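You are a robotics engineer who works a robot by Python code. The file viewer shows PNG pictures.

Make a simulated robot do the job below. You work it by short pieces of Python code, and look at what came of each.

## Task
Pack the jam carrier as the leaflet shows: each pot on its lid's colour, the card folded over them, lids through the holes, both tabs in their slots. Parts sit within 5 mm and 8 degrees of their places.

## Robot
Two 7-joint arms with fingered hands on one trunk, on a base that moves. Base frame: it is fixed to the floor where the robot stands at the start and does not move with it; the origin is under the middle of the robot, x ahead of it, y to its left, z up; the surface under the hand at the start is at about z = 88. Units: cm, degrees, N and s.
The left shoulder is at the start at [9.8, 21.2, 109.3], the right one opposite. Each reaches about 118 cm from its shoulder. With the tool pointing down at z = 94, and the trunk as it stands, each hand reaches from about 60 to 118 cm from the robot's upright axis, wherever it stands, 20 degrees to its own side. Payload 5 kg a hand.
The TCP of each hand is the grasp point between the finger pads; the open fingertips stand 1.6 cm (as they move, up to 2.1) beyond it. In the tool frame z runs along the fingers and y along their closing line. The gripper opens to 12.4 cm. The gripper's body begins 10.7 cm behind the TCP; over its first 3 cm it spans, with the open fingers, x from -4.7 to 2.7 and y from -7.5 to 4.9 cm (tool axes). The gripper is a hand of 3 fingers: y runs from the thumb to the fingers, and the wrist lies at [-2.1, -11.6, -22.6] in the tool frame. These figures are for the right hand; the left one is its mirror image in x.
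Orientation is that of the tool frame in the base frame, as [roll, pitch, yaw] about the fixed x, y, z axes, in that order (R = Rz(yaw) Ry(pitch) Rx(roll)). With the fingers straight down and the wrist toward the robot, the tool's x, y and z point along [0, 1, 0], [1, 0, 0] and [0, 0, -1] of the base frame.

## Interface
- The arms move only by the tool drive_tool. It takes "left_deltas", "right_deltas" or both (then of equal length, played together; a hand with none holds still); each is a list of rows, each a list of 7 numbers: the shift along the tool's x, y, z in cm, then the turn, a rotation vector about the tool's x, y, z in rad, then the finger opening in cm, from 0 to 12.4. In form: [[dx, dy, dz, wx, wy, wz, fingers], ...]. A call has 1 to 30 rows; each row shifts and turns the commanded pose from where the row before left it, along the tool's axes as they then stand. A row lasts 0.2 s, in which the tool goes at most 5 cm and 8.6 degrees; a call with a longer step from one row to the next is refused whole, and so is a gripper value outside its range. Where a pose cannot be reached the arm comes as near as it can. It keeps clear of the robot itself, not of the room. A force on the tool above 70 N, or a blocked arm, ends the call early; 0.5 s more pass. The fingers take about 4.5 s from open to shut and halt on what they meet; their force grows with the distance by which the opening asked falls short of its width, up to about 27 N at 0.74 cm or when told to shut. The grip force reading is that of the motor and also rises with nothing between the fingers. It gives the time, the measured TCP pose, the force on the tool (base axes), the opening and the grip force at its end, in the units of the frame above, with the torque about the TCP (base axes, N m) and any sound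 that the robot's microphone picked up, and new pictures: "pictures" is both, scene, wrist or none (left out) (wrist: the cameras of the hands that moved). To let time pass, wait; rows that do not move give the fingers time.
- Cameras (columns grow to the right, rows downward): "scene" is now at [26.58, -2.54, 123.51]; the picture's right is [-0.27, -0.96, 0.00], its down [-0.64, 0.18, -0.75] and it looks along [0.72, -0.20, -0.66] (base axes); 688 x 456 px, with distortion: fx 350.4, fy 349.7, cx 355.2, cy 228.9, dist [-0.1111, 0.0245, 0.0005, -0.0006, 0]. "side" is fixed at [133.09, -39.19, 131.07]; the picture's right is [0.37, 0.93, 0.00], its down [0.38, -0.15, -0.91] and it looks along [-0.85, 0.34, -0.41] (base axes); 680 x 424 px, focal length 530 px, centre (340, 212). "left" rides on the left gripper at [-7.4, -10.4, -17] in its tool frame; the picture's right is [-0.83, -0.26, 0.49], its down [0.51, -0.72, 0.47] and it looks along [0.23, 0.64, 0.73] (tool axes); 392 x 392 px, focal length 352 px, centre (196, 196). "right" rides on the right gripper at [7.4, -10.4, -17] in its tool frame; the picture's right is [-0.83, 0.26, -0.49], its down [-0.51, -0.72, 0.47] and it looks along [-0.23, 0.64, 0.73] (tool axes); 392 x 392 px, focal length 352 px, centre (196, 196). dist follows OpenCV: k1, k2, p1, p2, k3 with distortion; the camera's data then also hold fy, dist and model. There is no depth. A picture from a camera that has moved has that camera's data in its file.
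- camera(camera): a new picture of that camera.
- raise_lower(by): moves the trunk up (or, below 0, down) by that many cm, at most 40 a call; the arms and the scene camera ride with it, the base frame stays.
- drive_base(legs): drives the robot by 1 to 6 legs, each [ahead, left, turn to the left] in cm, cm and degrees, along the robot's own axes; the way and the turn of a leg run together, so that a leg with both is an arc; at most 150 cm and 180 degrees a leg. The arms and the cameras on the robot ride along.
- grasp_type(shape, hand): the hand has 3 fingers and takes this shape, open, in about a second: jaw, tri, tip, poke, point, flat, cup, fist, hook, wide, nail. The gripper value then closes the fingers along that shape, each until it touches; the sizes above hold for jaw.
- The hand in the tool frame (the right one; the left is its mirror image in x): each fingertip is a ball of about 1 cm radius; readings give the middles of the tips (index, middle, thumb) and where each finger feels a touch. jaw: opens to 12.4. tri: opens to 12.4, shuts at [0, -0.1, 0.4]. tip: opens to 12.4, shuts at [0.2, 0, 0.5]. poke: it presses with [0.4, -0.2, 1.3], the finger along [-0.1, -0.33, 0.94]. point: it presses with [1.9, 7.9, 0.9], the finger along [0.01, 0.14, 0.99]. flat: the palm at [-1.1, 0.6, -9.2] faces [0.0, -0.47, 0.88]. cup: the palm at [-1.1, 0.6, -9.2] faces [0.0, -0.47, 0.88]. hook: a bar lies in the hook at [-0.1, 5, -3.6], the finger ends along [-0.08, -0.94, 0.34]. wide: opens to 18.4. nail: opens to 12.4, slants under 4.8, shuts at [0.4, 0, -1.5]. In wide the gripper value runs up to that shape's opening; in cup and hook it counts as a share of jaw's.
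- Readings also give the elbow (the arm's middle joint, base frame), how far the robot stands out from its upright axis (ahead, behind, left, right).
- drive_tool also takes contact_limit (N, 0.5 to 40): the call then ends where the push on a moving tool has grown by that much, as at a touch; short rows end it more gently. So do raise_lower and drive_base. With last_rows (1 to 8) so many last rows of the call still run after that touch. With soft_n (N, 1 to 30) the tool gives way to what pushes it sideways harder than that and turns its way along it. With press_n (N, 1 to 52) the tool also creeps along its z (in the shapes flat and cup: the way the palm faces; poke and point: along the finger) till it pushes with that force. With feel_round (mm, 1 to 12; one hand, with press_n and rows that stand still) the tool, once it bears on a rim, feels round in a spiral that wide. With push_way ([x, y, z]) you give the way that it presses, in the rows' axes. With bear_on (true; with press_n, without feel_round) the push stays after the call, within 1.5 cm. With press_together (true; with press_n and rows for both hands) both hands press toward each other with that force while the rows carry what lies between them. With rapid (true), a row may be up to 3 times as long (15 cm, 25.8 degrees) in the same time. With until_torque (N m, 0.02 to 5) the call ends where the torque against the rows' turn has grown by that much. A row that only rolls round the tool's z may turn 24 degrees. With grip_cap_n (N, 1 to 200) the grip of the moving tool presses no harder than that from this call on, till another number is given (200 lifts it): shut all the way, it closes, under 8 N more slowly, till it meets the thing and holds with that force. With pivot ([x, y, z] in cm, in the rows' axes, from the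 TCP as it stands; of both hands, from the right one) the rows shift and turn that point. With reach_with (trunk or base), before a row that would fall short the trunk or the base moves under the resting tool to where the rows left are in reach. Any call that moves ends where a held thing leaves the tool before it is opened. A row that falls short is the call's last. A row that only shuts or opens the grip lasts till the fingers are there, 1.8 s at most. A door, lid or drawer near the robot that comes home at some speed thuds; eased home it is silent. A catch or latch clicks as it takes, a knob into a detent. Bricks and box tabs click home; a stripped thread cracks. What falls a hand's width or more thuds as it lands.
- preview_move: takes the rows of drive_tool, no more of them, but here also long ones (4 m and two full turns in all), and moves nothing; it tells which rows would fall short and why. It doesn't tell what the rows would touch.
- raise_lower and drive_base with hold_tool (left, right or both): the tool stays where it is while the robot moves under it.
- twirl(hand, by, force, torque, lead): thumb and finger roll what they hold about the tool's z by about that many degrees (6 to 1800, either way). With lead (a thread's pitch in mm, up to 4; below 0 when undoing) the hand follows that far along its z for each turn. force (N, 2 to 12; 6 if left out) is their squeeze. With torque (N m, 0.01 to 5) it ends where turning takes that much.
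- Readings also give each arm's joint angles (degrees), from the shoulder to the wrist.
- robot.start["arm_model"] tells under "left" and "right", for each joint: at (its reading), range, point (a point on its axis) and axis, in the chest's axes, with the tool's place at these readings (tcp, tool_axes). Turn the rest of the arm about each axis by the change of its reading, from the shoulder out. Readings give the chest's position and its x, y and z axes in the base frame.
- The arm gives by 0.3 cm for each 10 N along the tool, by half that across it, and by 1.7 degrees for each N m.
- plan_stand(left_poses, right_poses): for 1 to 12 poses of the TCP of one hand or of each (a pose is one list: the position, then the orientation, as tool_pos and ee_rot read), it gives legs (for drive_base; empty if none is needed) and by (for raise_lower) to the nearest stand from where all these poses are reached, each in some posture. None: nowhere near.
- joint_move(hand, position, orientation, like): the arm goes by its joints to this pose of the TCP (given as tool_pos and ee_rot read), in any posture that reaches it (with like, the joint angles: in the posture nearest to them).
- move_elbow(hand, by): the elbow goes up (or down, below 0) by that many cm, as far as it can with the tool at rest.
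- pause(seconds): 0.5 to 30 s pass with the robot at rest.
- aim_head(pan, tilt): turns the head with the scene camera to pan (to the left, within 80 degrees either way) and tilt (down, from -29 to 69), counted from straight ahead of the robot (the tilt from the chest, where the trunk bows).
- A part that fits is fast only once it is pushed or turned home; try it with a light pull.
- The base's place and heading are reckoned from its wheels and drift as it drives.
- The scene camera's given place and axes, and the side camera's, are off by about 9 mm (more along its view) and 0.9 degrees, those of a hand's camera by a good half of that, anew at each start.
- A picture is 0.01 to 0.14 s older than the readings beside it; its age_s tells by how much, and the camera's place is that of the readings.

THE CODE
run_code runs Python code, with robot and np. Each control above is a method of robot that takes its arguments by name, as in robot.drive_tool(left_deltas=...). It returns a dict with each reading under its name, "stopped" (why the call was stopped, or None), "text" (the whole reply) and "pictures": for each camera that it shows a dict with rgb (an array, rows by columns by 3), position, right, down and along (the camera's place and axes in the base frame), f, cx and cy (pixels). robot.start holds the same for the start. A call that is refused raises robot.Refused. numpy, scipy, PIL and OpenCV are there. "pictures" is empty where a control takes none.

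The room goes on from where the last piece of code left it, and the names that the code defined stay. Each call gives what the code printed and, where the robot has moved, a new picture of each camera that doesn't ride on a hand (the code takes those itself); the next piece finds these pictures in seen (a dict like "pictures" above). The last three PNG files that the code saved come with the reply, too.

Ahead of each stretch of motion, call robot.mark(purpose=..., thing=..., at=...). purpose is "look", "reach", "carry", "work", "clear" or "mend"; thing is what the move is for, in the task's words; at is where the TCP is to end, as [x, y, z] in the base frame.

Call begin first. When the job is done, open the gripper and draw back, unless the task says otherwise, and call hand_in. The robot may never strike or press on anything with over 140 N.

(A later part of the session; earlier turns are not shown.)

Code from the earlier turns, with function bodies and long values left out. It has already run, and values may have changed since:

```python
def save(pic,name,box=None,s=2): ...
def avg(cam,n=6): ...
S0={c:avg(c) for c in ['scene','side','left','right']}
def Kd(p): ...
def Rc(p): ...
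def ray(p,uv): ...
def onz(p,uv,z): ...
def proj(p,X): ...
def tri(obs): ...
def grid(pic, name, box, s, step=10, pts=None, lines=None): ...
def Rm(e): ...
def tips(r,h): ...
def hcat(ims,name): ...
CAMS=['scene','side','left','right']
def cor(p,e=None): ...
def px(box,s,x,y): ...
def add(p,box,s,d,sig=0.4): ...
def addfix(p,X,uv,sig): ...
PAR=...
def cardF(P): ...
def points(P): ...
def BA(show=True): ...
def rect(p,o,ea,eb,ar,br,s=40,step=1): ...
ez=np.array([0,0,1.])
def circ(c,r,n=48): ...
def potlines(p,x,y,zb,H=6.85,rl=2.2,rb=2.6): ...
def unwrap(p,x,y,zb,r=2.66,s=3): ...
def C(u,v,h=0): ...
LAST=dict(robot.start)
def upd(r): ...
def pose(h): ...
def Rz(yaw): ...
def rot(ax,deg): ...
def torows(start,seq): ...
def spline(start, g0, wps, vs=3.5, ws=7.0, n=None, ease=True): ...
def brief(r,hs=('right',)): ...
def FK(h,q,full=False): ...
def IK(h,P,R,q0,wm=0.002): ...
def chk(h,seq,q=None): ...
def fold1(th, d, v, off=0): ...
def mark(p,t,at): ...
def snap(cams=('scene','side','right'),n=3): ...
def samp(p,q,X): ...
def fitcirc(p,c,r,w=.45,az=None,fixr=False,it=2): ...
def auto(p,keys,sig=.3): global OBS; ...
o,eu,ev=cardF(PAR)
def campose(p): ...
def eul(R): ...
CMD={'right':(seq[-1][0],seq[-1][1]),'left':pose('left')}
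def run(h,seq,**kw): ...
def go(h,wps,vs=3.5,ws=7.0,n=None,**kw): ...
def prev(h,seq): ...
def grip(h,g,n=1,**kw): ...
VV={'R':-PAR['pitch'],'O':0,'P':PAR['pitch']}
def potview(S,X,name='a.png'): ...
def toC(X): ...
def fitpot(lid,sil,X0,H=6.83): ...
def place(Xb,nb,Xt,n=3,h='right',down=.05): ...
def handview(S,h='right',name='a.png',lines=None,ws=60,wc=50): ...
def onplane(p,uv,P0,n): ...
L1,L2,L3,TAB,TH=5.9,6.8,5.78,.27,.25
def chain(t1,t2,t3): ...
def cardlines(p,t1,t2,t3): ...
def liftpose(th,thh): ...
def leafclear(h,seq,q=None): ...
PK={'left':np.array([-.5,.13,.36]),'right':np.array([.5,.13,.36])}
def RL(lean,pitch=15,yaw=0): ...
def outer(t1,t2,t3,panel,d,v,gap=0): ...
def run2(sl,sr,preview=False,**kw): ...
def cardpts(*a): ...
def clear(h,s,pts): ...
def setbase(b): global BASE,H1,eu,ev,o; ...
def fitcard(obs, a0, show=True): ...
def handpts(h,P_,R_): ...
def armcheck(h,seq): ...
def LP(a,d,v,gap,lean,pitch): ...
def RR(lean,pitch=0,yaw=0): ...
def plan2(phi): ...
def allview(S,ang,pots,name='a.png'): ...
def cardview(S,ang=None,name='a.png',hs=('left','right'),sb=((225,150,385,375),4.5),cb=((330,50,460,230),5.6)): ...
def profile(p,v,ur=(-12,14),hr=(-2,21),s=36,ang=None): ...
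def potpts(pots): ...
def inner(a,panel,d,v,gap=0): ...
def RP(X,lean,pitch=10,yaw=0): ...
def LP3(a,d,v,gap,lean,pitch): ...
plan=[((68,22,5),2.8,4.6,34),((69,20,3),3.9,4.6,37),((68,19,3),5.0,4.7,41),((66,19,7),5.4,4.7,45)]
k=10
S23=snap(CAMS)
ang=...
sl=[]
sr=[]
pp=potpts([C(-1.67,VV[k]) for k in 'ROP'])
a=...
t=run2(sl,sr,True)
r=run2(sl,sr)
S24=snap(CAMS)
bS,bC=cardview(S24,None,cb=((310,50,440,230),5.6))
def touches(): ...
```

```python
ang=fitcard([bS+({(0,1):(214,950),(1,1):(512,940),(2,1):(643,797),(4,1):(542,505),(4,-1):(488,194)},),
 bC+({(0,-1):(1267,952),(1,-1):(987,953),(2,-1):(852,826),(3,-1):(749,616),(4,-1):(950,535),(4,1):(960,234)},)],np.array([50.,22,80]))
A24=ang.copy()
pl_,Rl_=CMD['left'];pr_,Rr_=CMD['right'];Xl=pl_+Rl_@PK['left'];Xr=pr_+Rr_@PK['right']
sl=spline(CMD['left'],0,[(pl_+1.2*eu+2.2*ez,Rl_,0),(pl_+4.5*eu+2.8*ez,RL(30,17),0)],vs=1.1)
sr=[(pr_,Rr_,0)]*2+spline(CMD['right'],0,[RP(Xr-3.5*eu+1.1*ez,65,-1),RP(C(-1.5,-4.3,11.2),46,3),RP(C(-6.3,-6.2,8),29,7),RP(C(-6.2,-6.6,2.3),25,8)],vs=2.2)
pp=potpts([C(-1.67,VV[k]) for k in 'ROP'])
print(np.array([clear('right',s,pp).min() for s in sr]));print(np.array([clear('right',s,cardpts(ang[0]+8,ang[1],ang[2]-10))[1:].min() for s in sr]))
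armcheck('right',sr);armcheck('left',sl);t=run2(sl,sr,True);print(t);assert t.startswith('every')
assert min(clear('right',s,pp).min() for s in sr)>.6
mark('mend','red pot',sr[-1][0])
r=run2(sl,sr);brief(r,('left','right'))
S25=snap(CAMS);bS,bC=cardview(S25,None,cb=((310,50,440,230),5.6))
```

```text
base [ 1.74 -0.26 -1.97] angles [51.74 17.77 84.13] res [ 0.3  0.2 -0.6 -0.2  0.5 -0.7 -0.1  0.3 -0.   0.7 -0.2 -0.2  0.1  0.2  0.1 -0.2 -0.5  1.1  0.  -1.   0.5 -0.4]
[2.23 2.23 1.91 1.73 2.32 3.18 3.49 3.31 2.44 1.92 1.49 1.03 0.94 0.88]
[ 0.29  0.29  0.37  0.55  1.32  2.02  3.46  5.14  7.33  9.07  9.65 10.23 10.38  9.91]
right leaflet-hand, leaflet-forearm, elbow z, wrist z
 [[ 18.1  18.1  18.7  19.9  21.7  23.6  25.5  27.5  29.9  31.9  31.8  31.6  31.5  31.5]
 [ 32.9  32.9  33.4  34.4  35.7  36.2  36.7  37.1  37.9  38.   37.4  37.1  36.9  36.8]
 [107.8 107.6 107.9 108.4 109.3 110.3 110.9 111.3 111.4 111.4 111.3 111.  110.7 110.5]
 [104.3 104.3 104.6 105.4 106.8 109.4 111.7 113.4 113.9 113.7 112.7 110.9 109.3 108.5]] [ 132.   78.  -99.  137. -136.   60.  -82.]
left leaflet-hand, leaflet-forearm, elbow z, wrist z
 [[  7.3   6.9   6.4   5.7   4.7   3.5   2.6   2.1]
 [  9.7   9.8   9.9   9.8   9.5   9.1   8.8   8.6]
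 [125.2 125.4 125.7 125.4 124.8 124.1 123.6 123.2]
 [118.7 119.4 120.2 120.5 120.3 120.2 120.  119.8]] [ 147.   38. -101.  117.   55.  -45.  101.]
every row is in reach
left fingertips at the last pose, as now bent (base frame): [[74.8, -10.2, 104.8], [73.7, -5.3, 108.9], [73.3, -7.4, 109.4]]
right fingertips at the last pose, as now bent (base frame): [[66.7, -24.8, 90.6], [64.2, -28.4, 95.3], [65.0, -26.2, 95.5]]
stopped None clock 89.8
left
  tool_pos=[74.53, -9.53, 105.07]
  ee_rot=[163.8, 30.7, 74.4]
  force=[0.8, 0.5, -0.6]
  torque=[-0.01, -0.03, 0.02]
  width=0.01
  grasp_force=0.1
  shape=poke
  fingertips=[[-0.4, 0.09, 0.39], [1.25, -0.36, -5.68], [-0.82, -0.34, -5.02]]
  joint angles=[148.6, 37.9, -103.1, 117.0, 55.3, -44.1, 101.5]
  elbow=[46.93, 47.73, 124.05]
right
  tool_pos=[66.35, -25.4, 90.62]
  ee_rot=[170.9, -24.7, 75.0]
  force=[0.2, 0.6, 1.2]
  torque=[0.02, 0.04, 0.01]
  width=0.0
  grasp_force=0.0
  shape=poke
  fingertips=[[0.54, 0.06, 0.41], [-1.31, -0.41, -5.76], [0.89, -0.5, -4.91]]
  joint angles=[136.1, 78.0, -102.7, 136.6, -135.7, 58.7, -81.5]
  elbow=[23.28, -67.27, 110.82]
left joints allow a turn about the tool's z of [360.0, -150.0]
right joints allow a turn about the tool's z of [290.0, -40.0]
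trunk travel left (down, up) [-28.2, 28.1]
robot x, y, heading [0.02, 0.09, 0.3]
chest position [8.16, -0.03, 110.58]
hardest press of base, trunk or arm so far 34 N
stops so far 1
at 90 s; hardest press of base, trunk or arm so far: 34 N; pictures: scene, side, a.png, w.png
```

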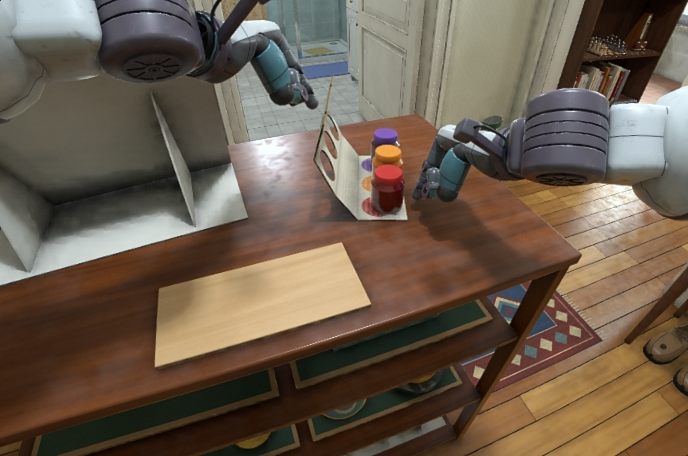

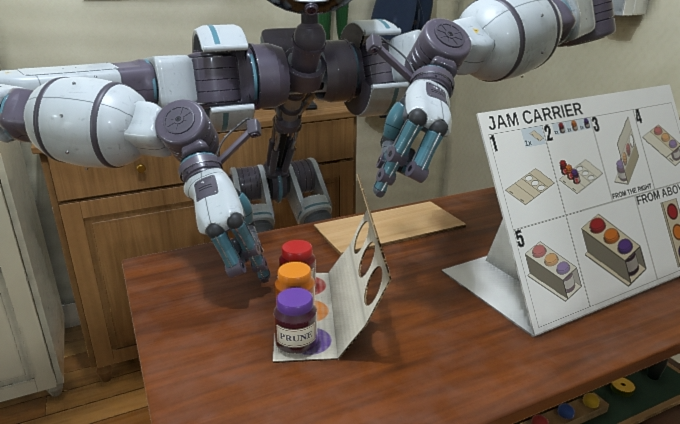

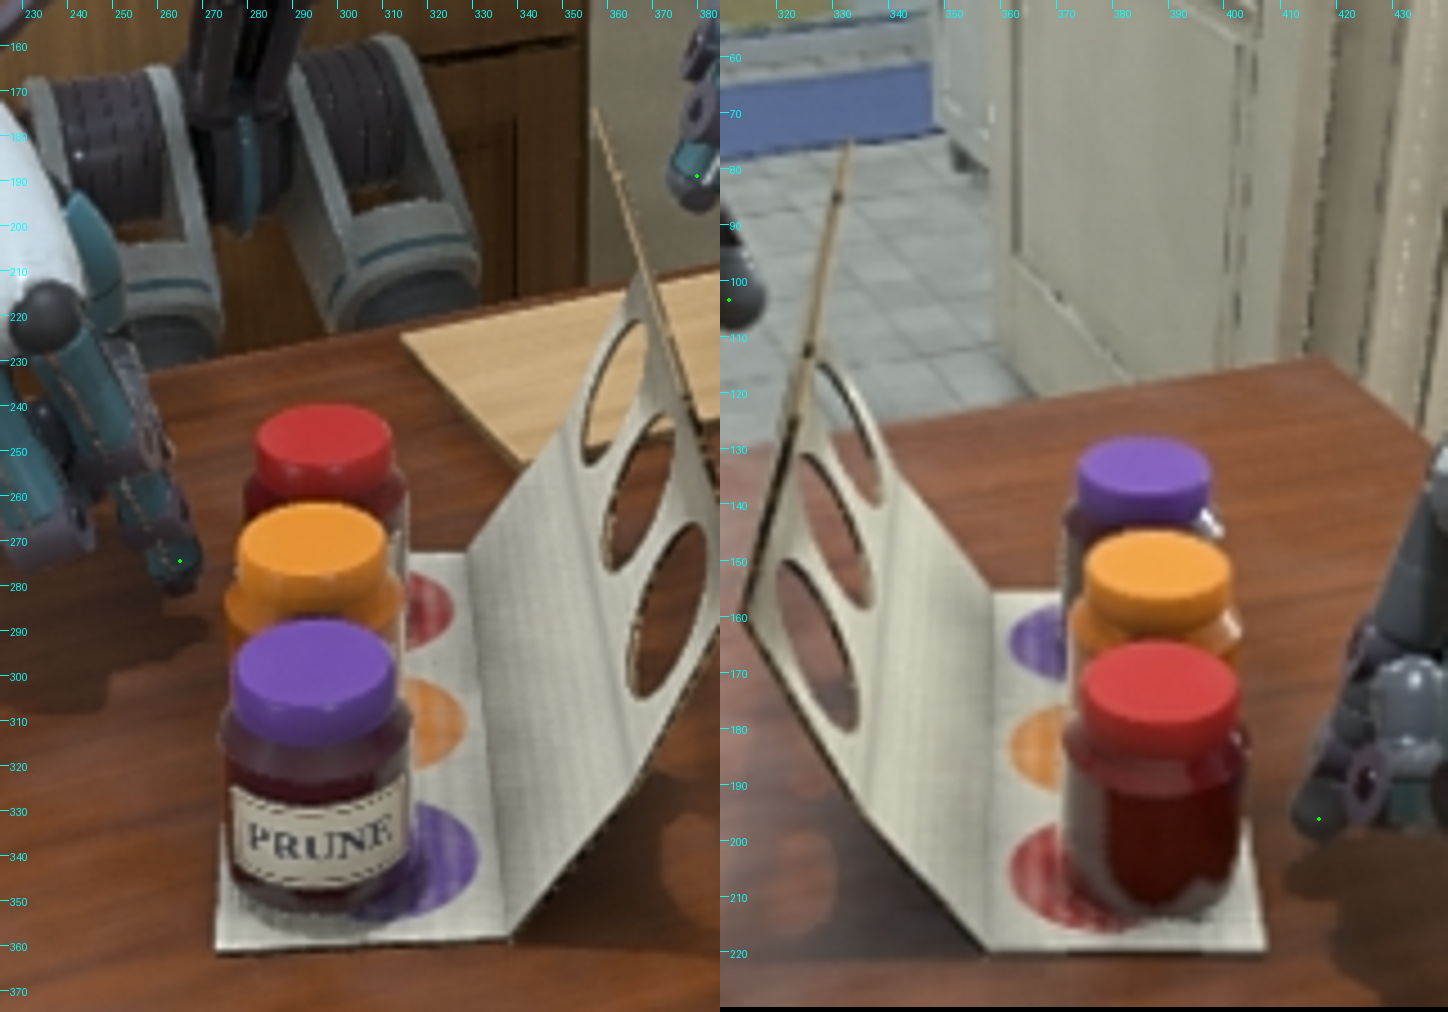

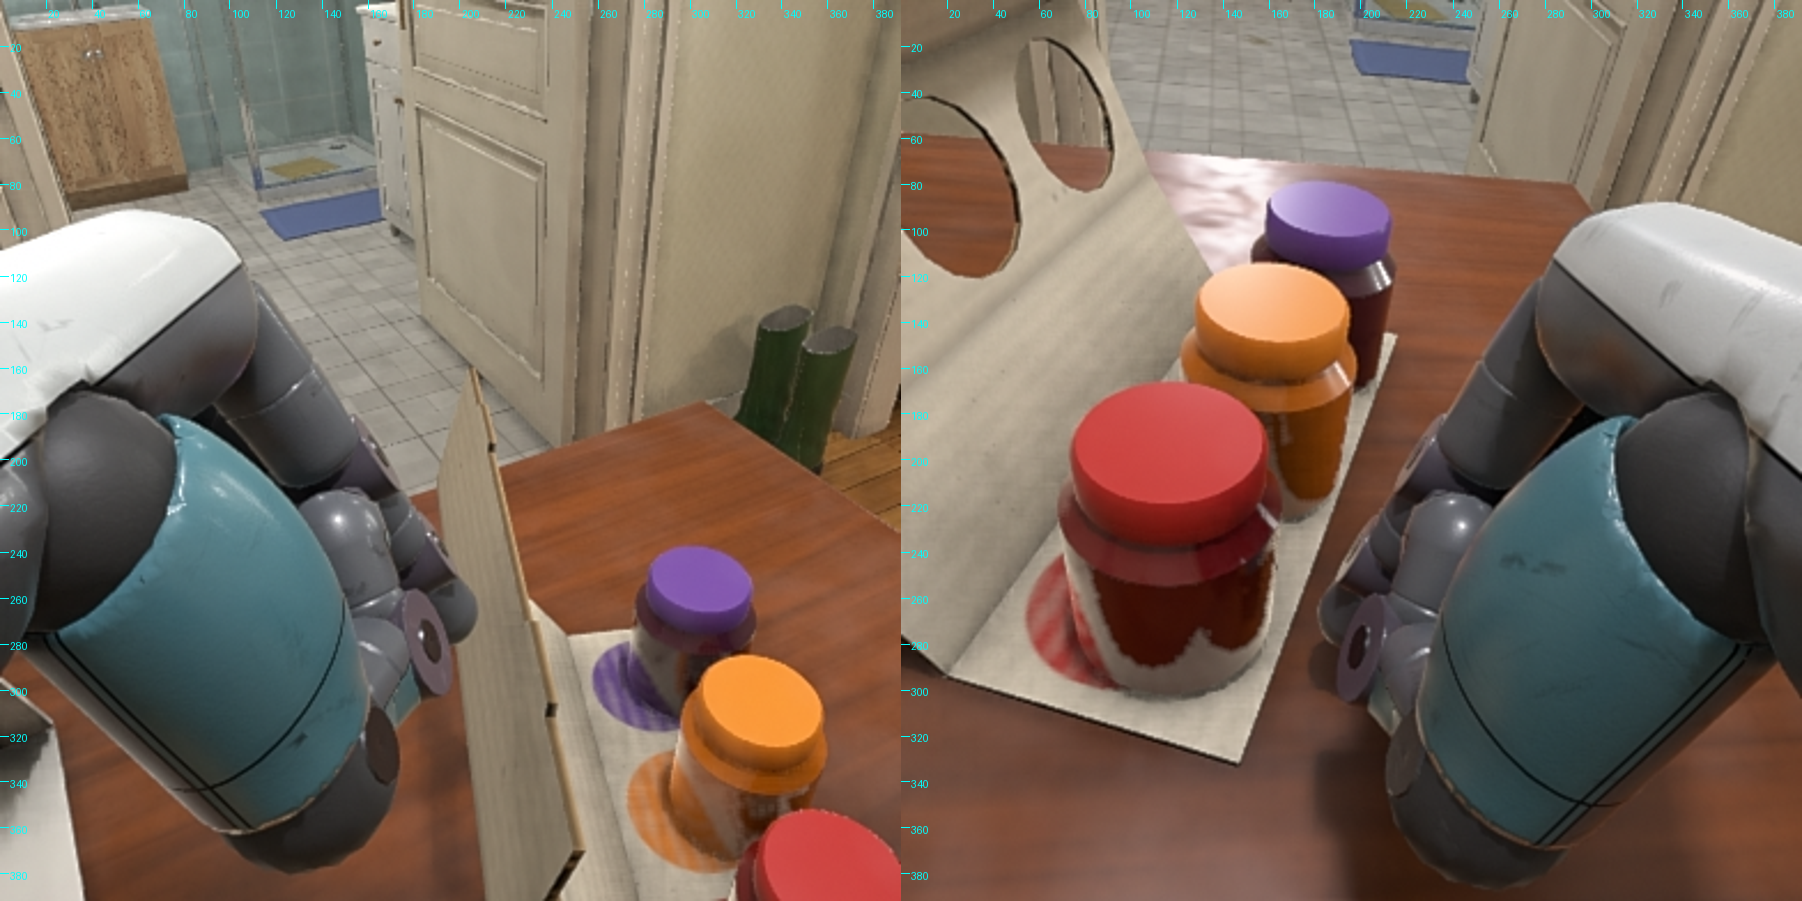

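```python
ang=fitcard([bS+({(0,1):(214,950),(1,1):(512,940),(2,1):(632,793),(4,1):(704,443),(4,-1):(594,108)},),
 bC+({(0,-1):(1267,952),(1,-1):(987,953),(2,-1):(862,815),(3,-1):(748,620),(4,-1):(795,417),(4,1):(850,140)},)],np.array([54.,10,40]))
A25=ang.copy()
def lids(S,guess,cams=('side','scene','right','left'),keys='ROP'):
    out={}
    for k in keys:
        row=[]
        for c in cams:
            try:
                f_=fitcirc(S[c],C(guess[k][0],guess[k][1],6.75),2.12,w=.33);x=toC(f_[0]);row.append('%s %s r%.2f q%.2f'%(c,(x[:2]-[0,VV[k]]).round(2),f_[1],f_[2]));out[k,c]=x[:2]
            except Exception as e: row.append(c+' -')
        print(k,' | '.join(row))
    return out
Ld=lids(S25,{k:(-1.67,VV[k]) for k in 'ROP'})
azu=np.degrees(np.arctan2(eu[1],eu[0]))
for c in CAMS:
    print(c,'disc P',toC(fitcirc(S25[c],C(0,VV['P']),2.78,w=.3,az=np.arange(azu-75,azu+75,3),fixr=True)[0]),'disc R',toC(fitcirc(S25[c],C(0,VV['R']),2.78,w=.3,az=np.arange(azu-70,azu+80,3),fixr=True)[0]) if c!='left' else '')
print('right cam corners',toC(onz(cor(S25['right']),[((1239-901)/2.3,763/2.3),((1397-901)/2.3,335/2.3),((947-901)/2.3,674/2.3)],PAR['cz'])))
a_=campose(S25['right']);print('tip cmd',toC(CMD['right'][0]+CMD['right'][1]@PK['right']),'cam',toC(a_[0]+a_[1]@PK['right']),'read',toC(tips(LAST,'right')[0]))
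hcat([grid(S25['side'],None,(250,258,280,290),16,pts=proj(cor(S25['side']),[C(-6.2,-6.6,2.3)])),grid(S25['scene'],None,(403,182,433,214),16,pts=proj(cor(S25['scene']),[C(-6.2,-6.6,2.3)])),grid(S25['right'],None,(160,230,224,294),8,pts=proj(cor(S25['right']),[C(-6.2,-6.6,2.3)]))],'a.png')
d_=np.abs(S25['side']['rgb'].astype(int)-S0['side']['rgb']).max(2);save(np.clip(d_*3,0,255).astype(np.uint8)[60:350,430:],'b.png',None,1.5)
```

```text
base [ 1.66  0.04 -1.72] angles [54.52  7.54 48.31] res [-0.1  2.  -0.7  1.4  1.1  0.5 -2.5 -7.1  1.2  2.8  0.5 -1.6  1.  -1.1  0.8 -0.4 -3.1  0.3  0.2  1.  -0.7  1.2]
R side [-1.3  -0.33] r2.13 q0.78 | scene [-1.3  -0.31] r2.11 q0.92 | right [-1.37 -0.3 ] r2.09 q0.89 | left [-1.51 -0.44] r2.13 q0.87
O side [-1.67 -0.35] r2.14 q0.84 | scene [-1.66 -0.26] r2.15 q0.73 | right [-1.75 -0.28] r2.11 q0.89 | left [-1.91 -0.4 ] r2.14 q0.90
P side [-1.67 -0.31] r2.13 q0.78 | scene [-1.69 -0.12] r2.15 q0.75 | right [-1.72 -0.29] r2.11 q0.89 | left [-1.92 -0.34] r2.14 q0.90
scene disc P [0.   6.31 0.  ] disc R [ 0.1  -6.91  0.  ]
side disc P [0.02 6.29 0.  ] disc R [ 0.07 -6.87  0.  ]
left disc P [-0.2   6.16  0.  ] disc R 
right disc P [0.3  6.66 0.  ] disc R [-0.  -6.9  0. ]
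right cam corners [[ -4.5  -10.48   0.  ]
 [ -4.57   9.83   0.  ]
 [  3.38 -10.42   0.  ]]
tip cmd [-6.1  -6.93  2.3 ] cam [-6.22 -6.81  2.29] read [-6.21 -7.09  2.15]
at 90 s; hardest press of base, trunk or arm so far: 34 N; pictures: a.png, b.png
```

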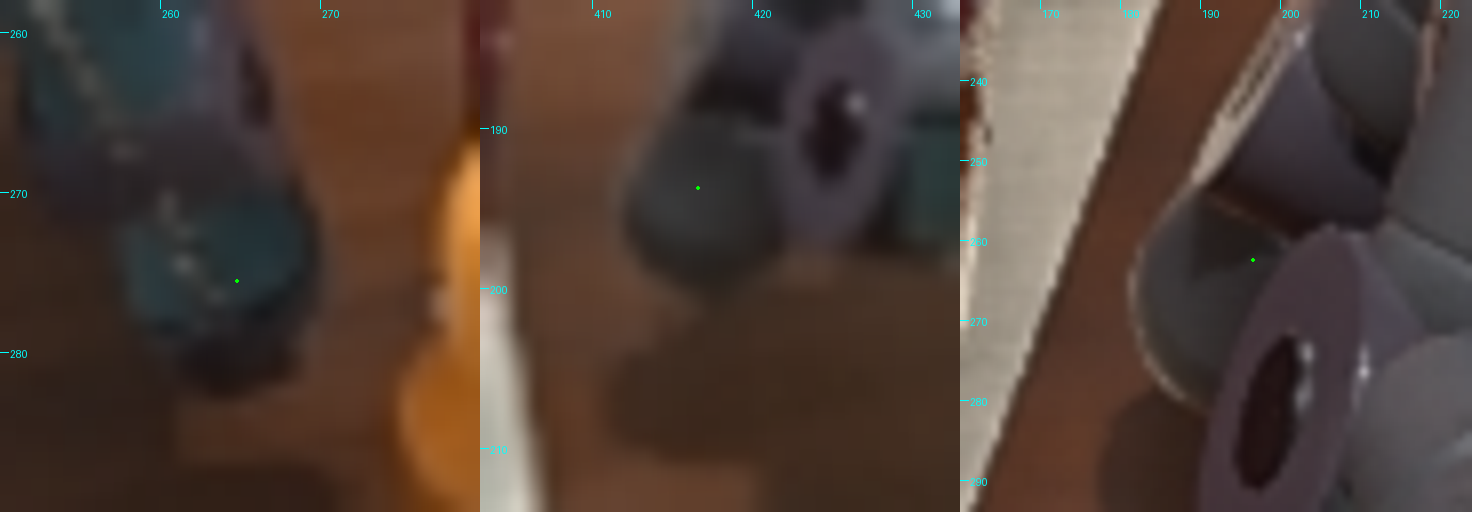

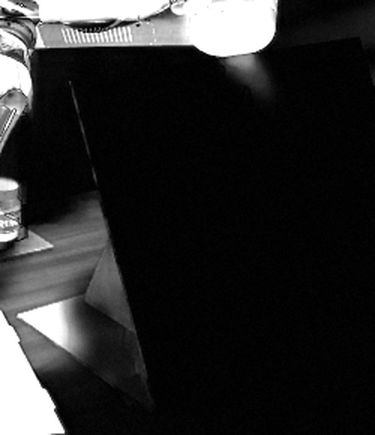

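```python
setbase([1.71,-.26,-2.0])
X,e=tri([(cor(S25['side']),(264,276.8)),(cor(S25['scene']),(417,194.7)),(cor(S25['right']),(196.5,266))]);print('tip seen',toC(X),e,'cmd',toC(CMD['right'][0]+CMD['right'][1]@PK['right']))
mark('mend','red pot',RP(C(-3.55,VV['R'],2.3),25,8)[0])
sr=[RP(C(u,VV['R']-.05,2.3),25,8) for u in(-5.7,-5.2,-4.85,-4.55,-4.25,-4.0,-3.9)]
r=run('right',sr);touches();print(r.get('right_touch'))
S26=snap(CAMS);Ld=lids(S26,{'R':(-.35,VV['R']),'O':(-1.7,0),'P':(-1.7,VV['P'])})
hcat([grid(S26['right'],None,(0,60,260,360),3),grid(S26['side'],None,(250,225,350,370),6)],'a.png')
```

```text
tip seen [-6.36 -6.3   2.08] [np.float64(0.049841028601289195), np.float64(0.03899031171307896), np.float64(0.057735211427372556)] cmd [-6.17 -6.6   2.3 ]
left F [-0.01  0.32  0.1 ] tip [10.13 -3.59 16.63] touch None
right F [-0.8   0.78 -0.2 ] tip [-4.21 -6.65  2.2 ] touch [array([-3.37, -6.58,  2.17]), None, None]
[[1.15, 0.23, 0.82], None, None]
R side [-0.53 -0.03] r2.13 q0.63 | scene [-0.49  0.05] r2.12 q0.75 | right [-0.46 -0.21] r2.08 q0.92 | left [-0.71 -0.11] r2.14 q0.84
O side [-1.72 -0.05] r2.15 q0.73 | scene [-1.72  0.05] r2.14 q0.77 | right [-1.67 -0.28] r2.10 q0.92 | left [-1.95 -0.08] r2.14 q0.92
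P side [-1.68 -0.01] r2.13 q0.71 | scene [-1.71  0.21] r2.14 q0.68 | right [-1.64 -0.33] r2.09 q0.90 | left [-1.93 -0.02] r2.14 q0.84
at 92 s; hardest press of base, trunk or arm so far: 34 N; pictures: scene, side, a.png
```

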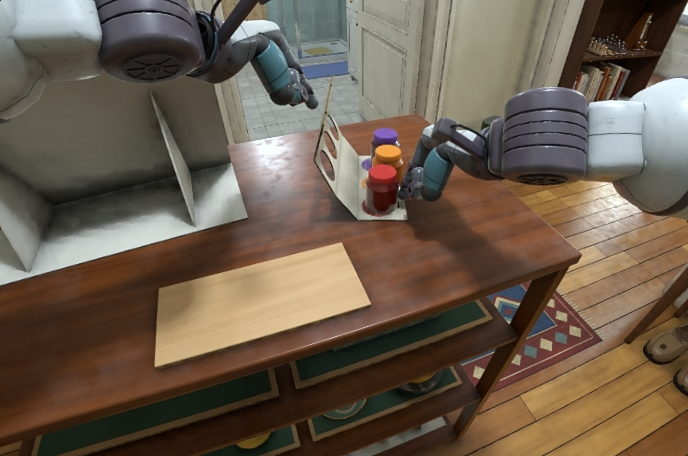

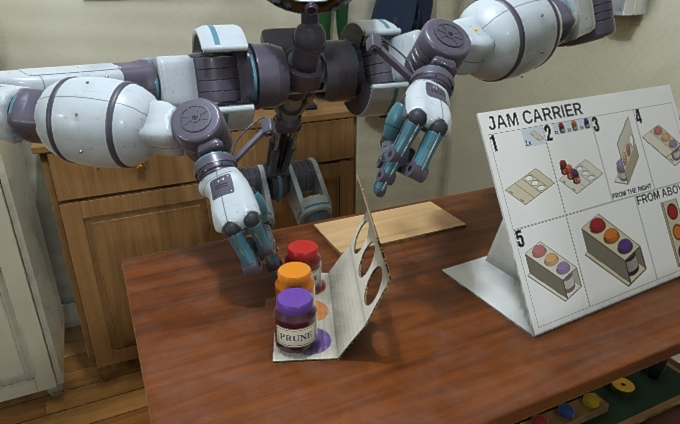

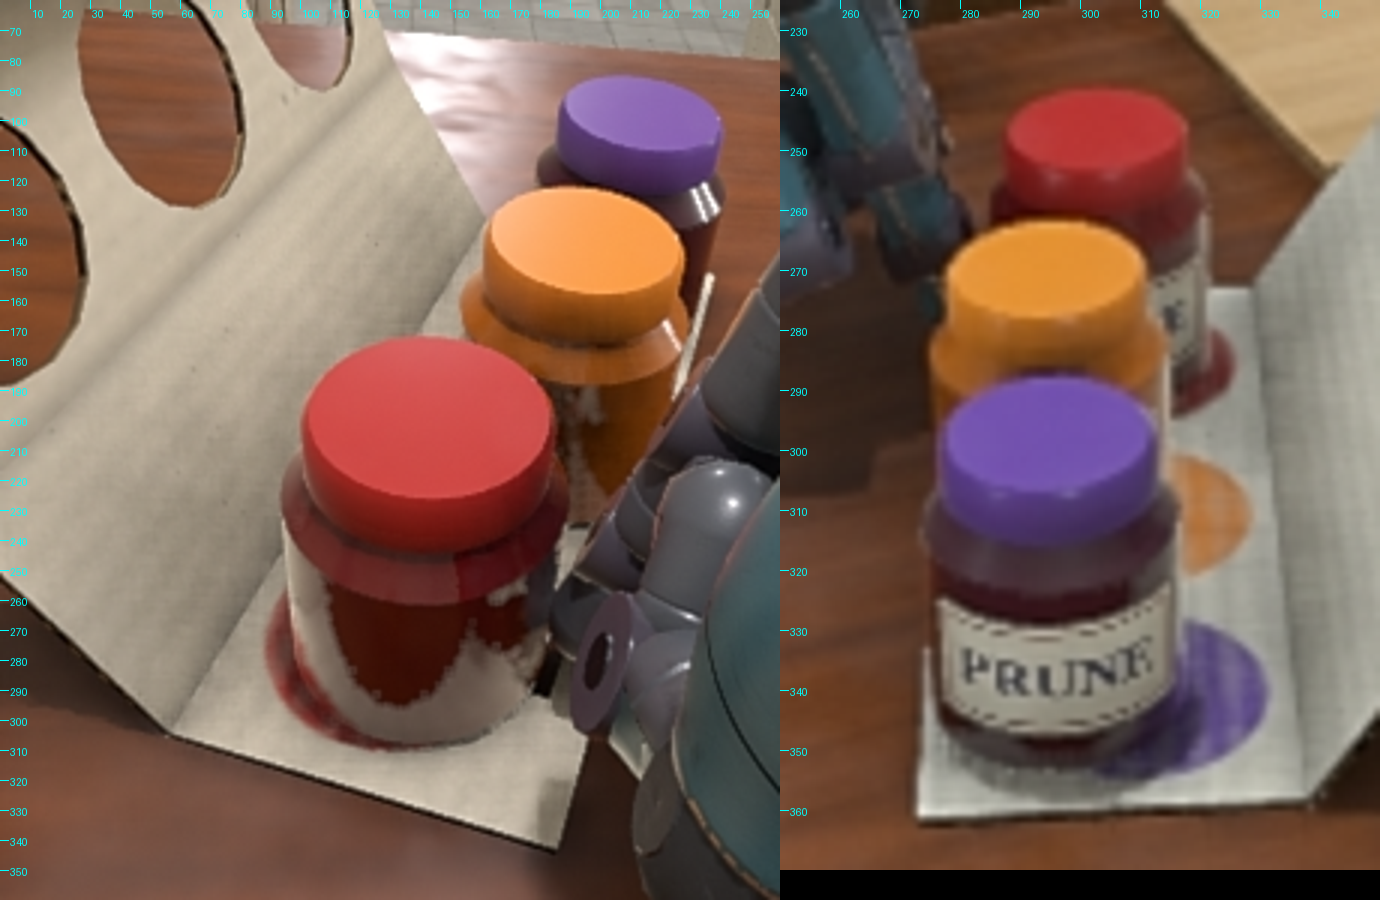

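```python
def hop(v0,v1): return [RP(C(u,v0+(v1-v0)*t-.05,2.3),25,8) for u,t in[(-4.2,0),(-5.6,.15),(-6.4,.5),(-6.3,.85),(-5.9,1)]]
sr=[RP(C(u,VV['R']-.05,2.3),25,8) for u in(-3.7,-3.5,-3.41,-3.4)]
r=run('right',sr)
mark('mend','orange pot',RP(C(-3.4,0,2.3),25,8)[0])
sr=hop(VV['R'],0)+[RP(C(u,-.05,2.3),25,8) for u in(-5.45,-5.1,-4.75,-4.4,-4.1,-3.9,-3.85)]
r=run('right',sr);touches();print(r.get('right_touch'),r['right_elbow'])
S27=snap(('side','scene','left'));Ld=lids(S27,{'R':(0,VV['R']),'O':(-.45,0),'P':(-1.7,VV['P'])},('side','scene','left'))
```

```text
left F [-0.57 -0.14  0.7 ] tip [10.14 -3.6  16.63] touch None
right F [-1.06 -0.71  0.1 ] tip [-4.02 -0.1   2.39] touch [array([-3.21,  0.09,  2.33]), None, None]
[[1.2, 0.25, 0.8], None, None] [28.36, -65.3, 112.09]
R side [-0.02 -0.13] r2.13 q0.70 | scene [-0.02 -0.06] r2.12 q0.70 | left [-0.25 -0.19] r2.14 q0.84
O side [-0.44 -0.03] r2.14 q0.82 | scene [-0.45  0.06] r2.15 q0.73 | left [-0.66 -0.07] r2.13 q0.90
P side [-1.68 -0.01] r2.14 q0.75 | scene [-1.7   0.18] r2.15 q0.63 | left [-1.91 -0.02] r2.14 q0.88
at 95 s; hardest press of base, trunk or arm so far: 34 N; pictures: scene, side
```

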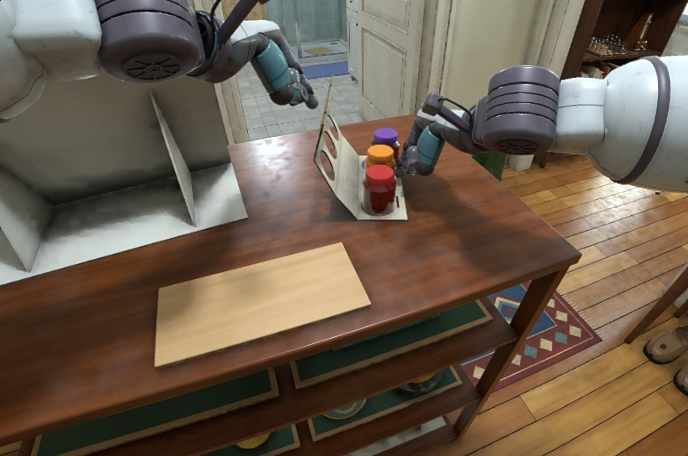

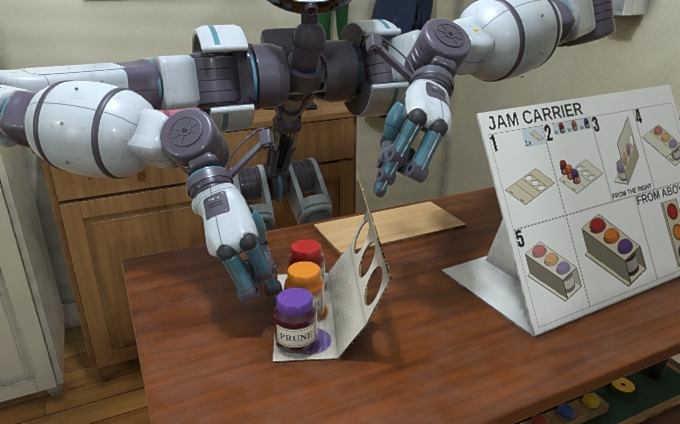

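```python
r=run('right',[RP(C(u,-.05,2.3),25,8) for u in(-3.65,-3.48,-3.41,-3.4)])
mark('mend','purple pot',RP(C(-3.4,VV['P'],2.3),25,8)[0])
sr=hop(0,VV['P']+.05)+[RP(C(u,VV['P'],2.3),25,8) for u in(-5.45,-5.1,-4.75,-4.4,-4.05,-3.75,-3.55,-3.46,-3.45)]
r=run('right',sr);touches();print(r.get('right_touch'),r['right_elbow'])
S28=snap(CAMS);Ld=lids(S28,{k:(0,VV[k]) for k in 'ROP'},('side','scene','left'))
hcat([profile(S28['side'],10.2,(-5,13),ang=(54,11,40)),profile(S28['scene'],-10.2,(-5,13),ang=(54,11,40))],'b.png')
```

```text
left F [-0.13 -0.07  0.  ] tip [10.14 -3.6  16.63] touch None
right F [-1.33  0.1   0.7 ] tip [-3.74  6.49  2.3 ] touch [array([-2.78,  6.53,  2.32]), None, None]
[[1.3, 0.22, 0.75], None, None] [30.99, -64.1, 112.17]
R side [-0.03 -0.14] r2.13 q0.67 | scene [-0.05 -0.07] r2.13 q0.73 | left [-0.26 -0.23] r2.14 q0.86
O side [-0.07 -0.04] r2.14 q0.79 | scene [-0.07  0.03] r2.15 q0.75 | left [-0.3  -0.08] r2.14 q0.84
P side [-0.12 -0.04] r2.14 q0.67 | scene [-0.14  0.15] r2.13 q0.73 | left [-0.36 -0.04] r2.13 q0.99
at 99 s; hardest press of base, trunk or arm so far: 34 N; pictures: scene, side, b.png
```

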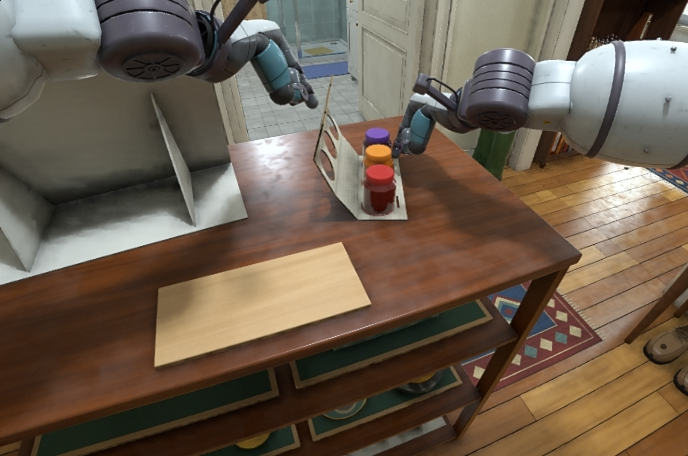

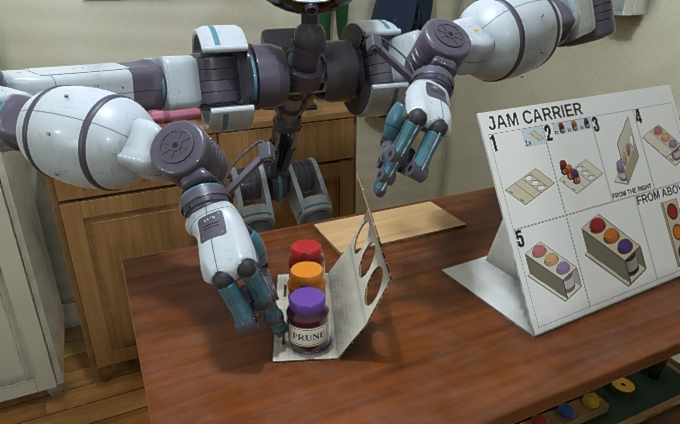

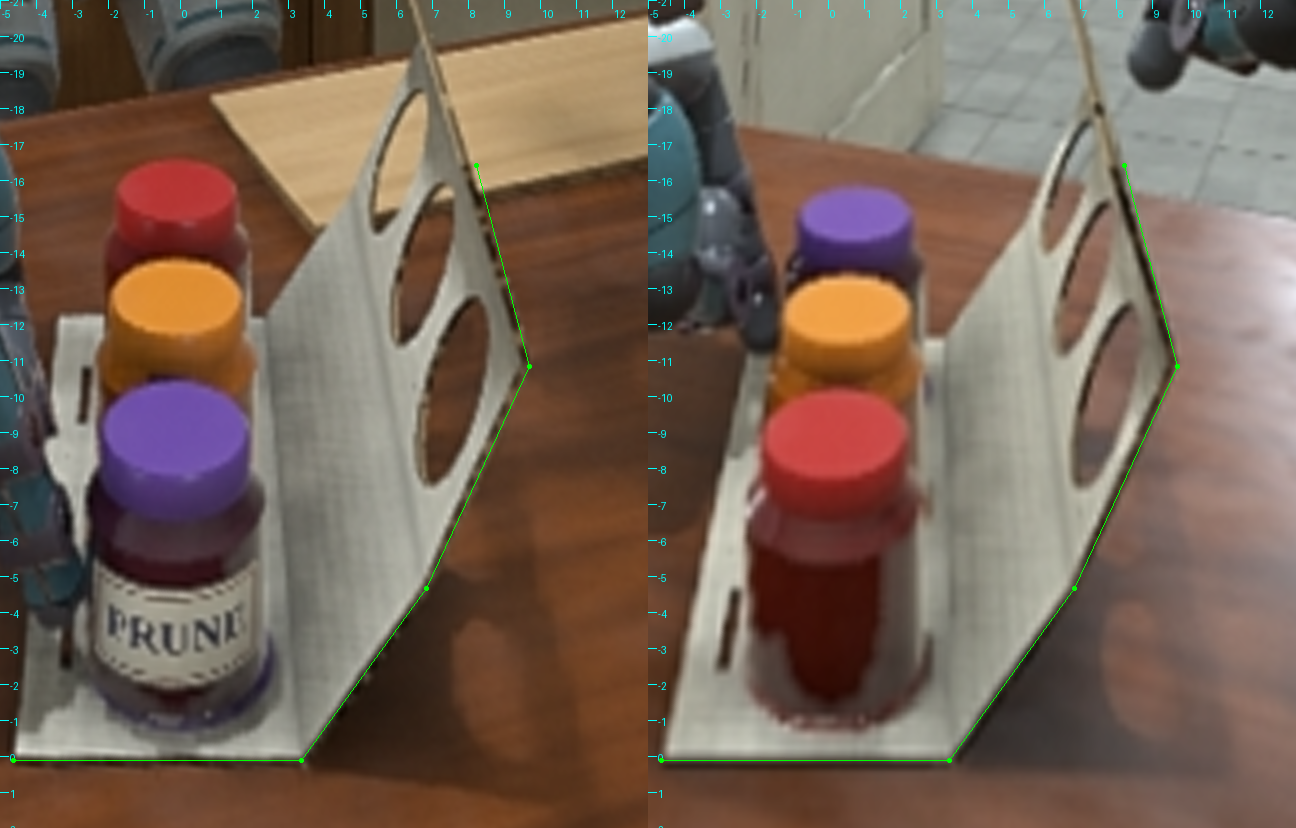

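```python
def surf(a,s,v,off):
    # finger centre on the outside of the card at arc length s from crease 1
    Pn,dd=chain(*a);cs=[0,L1,L1+L2];i=0 if s<L1 else (1 if s<L1+L2 else 2)
    n=np.cross(dd[i],ev);return Pn[i]+dd[i]*(s-cs[i])+v*ev+n*off
def LQ(X,lean,pitch): R=RL(lean,pitch);return (X-R@PK['left'],R,0)
lp=[((57,11.5,42),17.6),((62,12,42.5),17.2),((69,12.5,43),16.6),((76,13,43.5),15.6),((81,13.5,43.5),14.2),((84,13.5,42.5),12.8),((86,13.5,42),11.2),((87,13,42),9.2),((88,13,42),7.2),((89,12.5,42),5.6),((90,12.5,42),4.8),((90,12.5,42),4.6)]
sl=[LQ(surf(a,s,-3.6,1.1),np.interp(i,[0,6,11],[30,30,25]),np.interp(i,[0,11],[17,12])) for i,(a,s) in enumerate(lp)]
print(np.array([toC(s[0]) for s in sl]).T);print(np.array([clear('left',s,cardpts(*p[0]))[1:].min() for s,p in zip(sl,lp)]))
armcheck('left',sl)
for yaw,pitch in((0,30),(15,30),(25,30),(15,20)):
    ks=[RP(C(-6,6,4),25,10),RP(C(-8,2,12),24,18,yaw/2),RP(C(-3,-3.4,17.5),20,pitch,yaw)]+[RP(surf(a,12.7+d,-3.4,1.0),l,pitch,yaw) for a,d,l in[((90,12.5,42),4.6,18),((90,26,82),3.9,20),((90,60,84),3.4,23),((90,90,90),3,25)]]
    print(yaw,pitch,prev('right',ks)[:200]);armcheck('right',ks)
    print(clear('right',ks[3],cardpts(90,12.5,42)).round(1),clear('right',ks[-1],cardpts(90,90,90)).round(1))
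    for s in ks[3:]:
        X,rr=handpts('right',s[0],s[1]);Y,r2=handpts('left',sl[-1][0],sl[-1][1]);print(round((np.linalg.norm(X[:,None]-Y[None],axis=2)-rr[:,None]-r2[None]).min(),1),round((X[1:,2]-rr[1:]).min()-88,1),end=' | ')
    print()
```

```text
[[ 8.97  7.57  5.77  4.35  3.96  4.31  4.58  4.77  4.99  5.15  5.05  5.05]
 [-3.98 -3.98 -3.97 -3.97 -3.97 -3.97 -3.96 -3.96 -3.96 -3.96 -3.95 -3.95]
 [16.18 16.19 16.   15.34 14.37 13.46 11.24  9.29  7.35  5.56  4.79  4.61]]
[1.4  1.52 1.69 1.82 1.9  1.92 1.06 1.04 1.03 0.94 0.75 0.69]
left leaflet-hand, leaflet-forearm, elbow z, wrist z
 [[  3.8   5.2   7.    8.4   8.9   8.7   9.    9.5  10.   10.5  10.9  11.1]
 [  9.3   9.7  10.2  10.5  10.4   9.9   9.4   9.3   9.3   9.5   9.6   9.6]
 [123.9 124.1 124.1 123.9 123.3 122.7 121.3 120.4 119.6 118.8 118.8 119.1]
 [119.4 119.5 119.5 118.9 118.1 117.3 115.2 113.5 111.9 110.4 109.9 110. ]] [ 140.   30. -105.  116.   47.  -49.  105.]
0 30 right hand would fall short: row 7 (row 7: joint 5 at its end (1 is at the shoulder); short by 3.2 cm and 2.0 degrees; another posture of the arm reaches the last pose; with reach_with the robot looks
right leaflet-hand, leaflet-forearm, elbow z, wrist z
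 [[ 27.9  29.4  26.1  24.2  26.6  29.2  30.1]
 [ 33.6  35.2  31.6  29.6  32.   34.6  34.4]
 [112.1 113.1 115.8 116.  113.5 111.1 109.8]
 [109.7 115.8 118.  116.7 112.2 107.2 104.1]] [ 130.   71. -103.  139. -164.   73.  -64.]
[ 0.   1.2  3.6  7.7  2.7  1.3  7.3  3.4  1.4  2.2  5.6  6.9 10.1 15.7 19.4 14.6] [ 0.   0.4  1.7  5.5  3.6  2.9  7.   1.9  0.4  1.   4.4  5.9  9.4 15.2 18.9 12.1]
2.8 17.0 | 2.0 12.8 | 4.1 8.0 | 5.7 3.7 | 
15 30 every row is in reach
right fingertips at the last pose, as now bent (base frame): [[70.4, -24.2, 91.0], [66.7, -27.8, 94.8], [67.1, -25.5, 95.1]]
right leaflet-hand, leaflet-forearm, elbow z, wrist z
 [[ 27.9  31.4  26.4  24.8  28.2  31.2  31.6]
 [ 33.6  37.1  35.2  33.2  35.7  38.3  38.5]
 [112.1 112.6 113.8 114.  111.8 110.1 107.8]
 [109.7 115.8 118.  116.7 112.2 107.2 103.2]] [ 120.   79.  -93.  137. -164.   50.  -76.]
[ 0.   1.1  3.5  7.7  2.6  1.5  7.5  3.3  1.   2.3  6.1  7.4 10.6 16.1 19.8 14. ] [ 0.   0.5  1.9  5.8  3.5  3.3  7.3  2.6  1.5  2.7  5.9  6.8 10.8 16.4 20.1 12.5]
5.5 17.0 | 6.2 12.8 | 8.1 8.0 | 7.1 3.7 | 
25 30 every row is in reach
right fingertips at the last pose, as now bent (base frame): [[70.4, -24.2, 91.0], [67.4, -28.3, 94.8], [67.3, -26.1, 95.1]]
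right leaflet-hand, leaflet-forearm, elbow z, wrist z
 [[ 27.9  32.6  26.4  24.9  28.3  31.2  31.6]
 [ 33.6  38.3  37.2  35.1  37.7  40.3  40.6]
 [112.1 112.4 113.  113.2 111.3 109.8 108.8]
 [109.7 115.7 118.  116.7 112.2 107.2 102.7]] [ 126.   81. -100.  133. -161.   35.  -81.]
[ 0.   1.1  3.5  7.7  2.5  1.6  7.5  3.4  1.1  2.8  6.6  7.6 11.2 16.6 20.3 13.9] [ 0.   0.5  1.9  5.9  3.2  3.4  7.2  3.   2.2  3.8  6.9  7.2 11.8 17.4 21.  13.1]
6.8 17.0 | 7.7 12.8 | 8.1 8.0 | 7.1 3.7 | 
15 20 every row is in reach
right fingertips at the last pose, as now bent (base frame): [[70.4, -24.3, 91.0], [67.6, -28.0, 95.3], [67.9, -25.8, 95.6]]
right leaflet-hand, leaflet-forearm, elbow z, wrist z
 [[ 27.9  31.4  26.3  24.7  28.   31.   31.3]
 [ 33.6  37.1  35.   32.7  35.   37.4  37.7]
 [112.1 112.6 115.  115.3 113.  111.1 110. ]
 [109.7 115.8 121.3 120.  115.5 110.4 105.8]] [ 132.   78. -102.  133. -147.   45.  -86.]
[ 0.   1.2  3.6  7.9  2.5  1.7  7.5  3.8  1.8  3.5  7.3  8.  11.7 17.  20.6 14.9] [ 0.   0.4  1.7  5.8  3.2  3.3  7.1  2.8  1.7  3.3  6.7  7.1 11.5 17.  20.6 13.1]
6.8 17.1 | 6.8 12.8 | 8.1 8.2 | 7.1 3.9 |
at 99 s; hardest press of base, trunk or arm so far: 34 N; pictures: scene, side
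```

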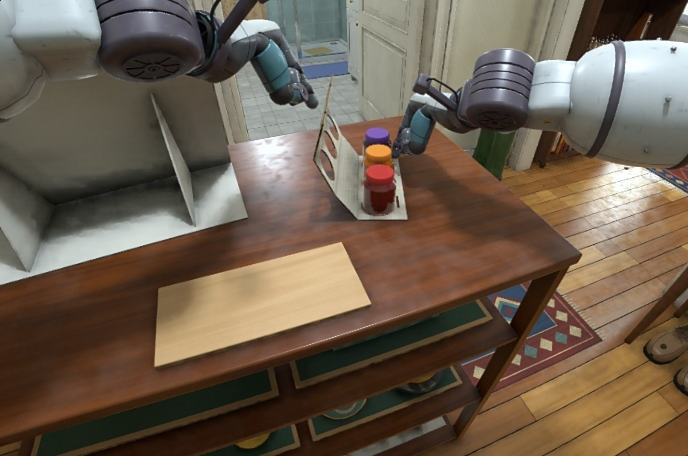

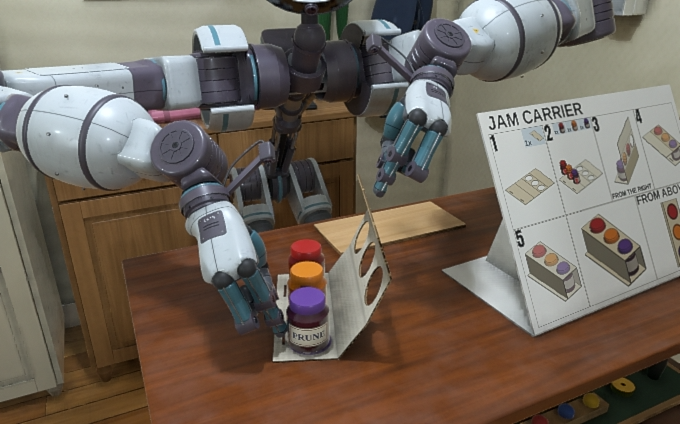

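```python
r=run('right',[RP(C(-3.36,VV['P'],2.3),25,8)])
Ah=(90,12.5,42)
sr=spline(CMD['right'],0,[RP(C(-6,6.3,3.5),25,10),RP(C(-8.5,2,12),24,18,2),RP(C(-6,-2.5,18.3),21,27,4),RP(surf(Ah,12.7+4.6,-3.4,2.5),18,30,5)],vs=2.2)
print(len(sr),np.array([clear('right',s,cardpts(*Ah)).min() for s in sr]))
t=run2(sl,sr,True);print(t);assert t.startswith('every')
mark('work','card',sl[-1][0])
r=run2(sl,sr+[sr[-1]]*2);brief(r,('left','right'));touches()
S29=snap(CAMS)
def prof2(S,ang=None,name='b.png',ur=(-10,8),hr=(-2,19),s=40): hcat([profile(S['side'],10.2,ur,hr,s,ang=ang),profile(S['scene'],-10.2,ur,hr,s,ang=ang)],name)
def wv(S): hcat([grid(S[h],None,(0,0,392,392),2.3,20) for h in('left','right')],'w.png')
prof2(S29,Ah);wv(S29)
```

```text
15 [2.01 3.03 4.12 5.42 5.57 5.33 5.23 4.94 4.17 3.59 3.03 2.   1.11 1.32 1.51]
every row is in reach
left fingertips at the last pose, as now bent (base frame): [[72.7, -15.4, 92.8], [72.2, -11.0, 97.4], [71.7, -13.2, 97.7]]
right fingertips at the last pose, as now bent (base frame): [[71.3, -20.2, 105.4], [67.4, -22.7, 109.6], [68.2, -20.5, 109.6]]
stopped None clock 103.9
left
  tool_pos=[72.69, -14.89, 93.01]
  ee_rot=[169.0, 25.4, 74.9]
  force=[0.4, 0.4, 0.0]
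  mean force=[0.34, 0.63, -0.09]
  torque=[-0.03, 0.01, 0.01]
  width=0.01
  grasp_force=0.1
  shape=poke
  fingertips=[[-0.4, 0.09, 0.39], [1.25, -0.36, -5.68], [-0.82, -0.34, -5.02]]
  touch=[[-1.19, 0.03, 0.8], None, None]
  joint angles=[141.8, 29.4, -107.1, 115.9, 46.6, -47.7, 106.5]
  elbow=[51.67, 41.74, 119.98]
right
  tool_pos=[71.02, -20.71, 105.44]
  ee_rot=[149.4, -17.1, 79.5]
  force=[-0.1, 0.0, -1.7]
  mean force=[0.23, -0.23, -0.28]
  torque=[-0.03, -0.01, 0.04]
  width=0.0
  grasp_force=0.1
  shape=poke
  fingertips=[[0.55, 0.17, 0.38], [-1.31, -0.41, -5.76], [0.89, -0.5, -4.95]]
  joint angles=[145.1, 66.0, -98.0, 137.7, -145.4, 76.2, -78.0]
  elbow=[31.27, -63.5, 116.14]
left joints allow a turn about the tool's z of [360.0, -150.0]
right joints allow a turn about the tool's z of [280.0, -60.0]
trunk travel left (down, up) [-28.2, 28.1]
robot x, y, heading [0.02, 0.09, 0.3]
chest position [8.17, 0.06, 110.61]
hardest press of base, trunk or arm so far 34 N
stops so far 1
left F [ 0.7   0.13 -0.09] tip [ 4.47 -3.78  4.51] touch [array([ 3.58, -3.72,  4.48]), None, None]
right F [-0.15  0.29 -0.28] tip [-0.44 -3.54 17.03] touch None
at 104 s; hardest press of base, trunk or arm so far: 34 N; pictures: scene, side, b.png, w.png
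```

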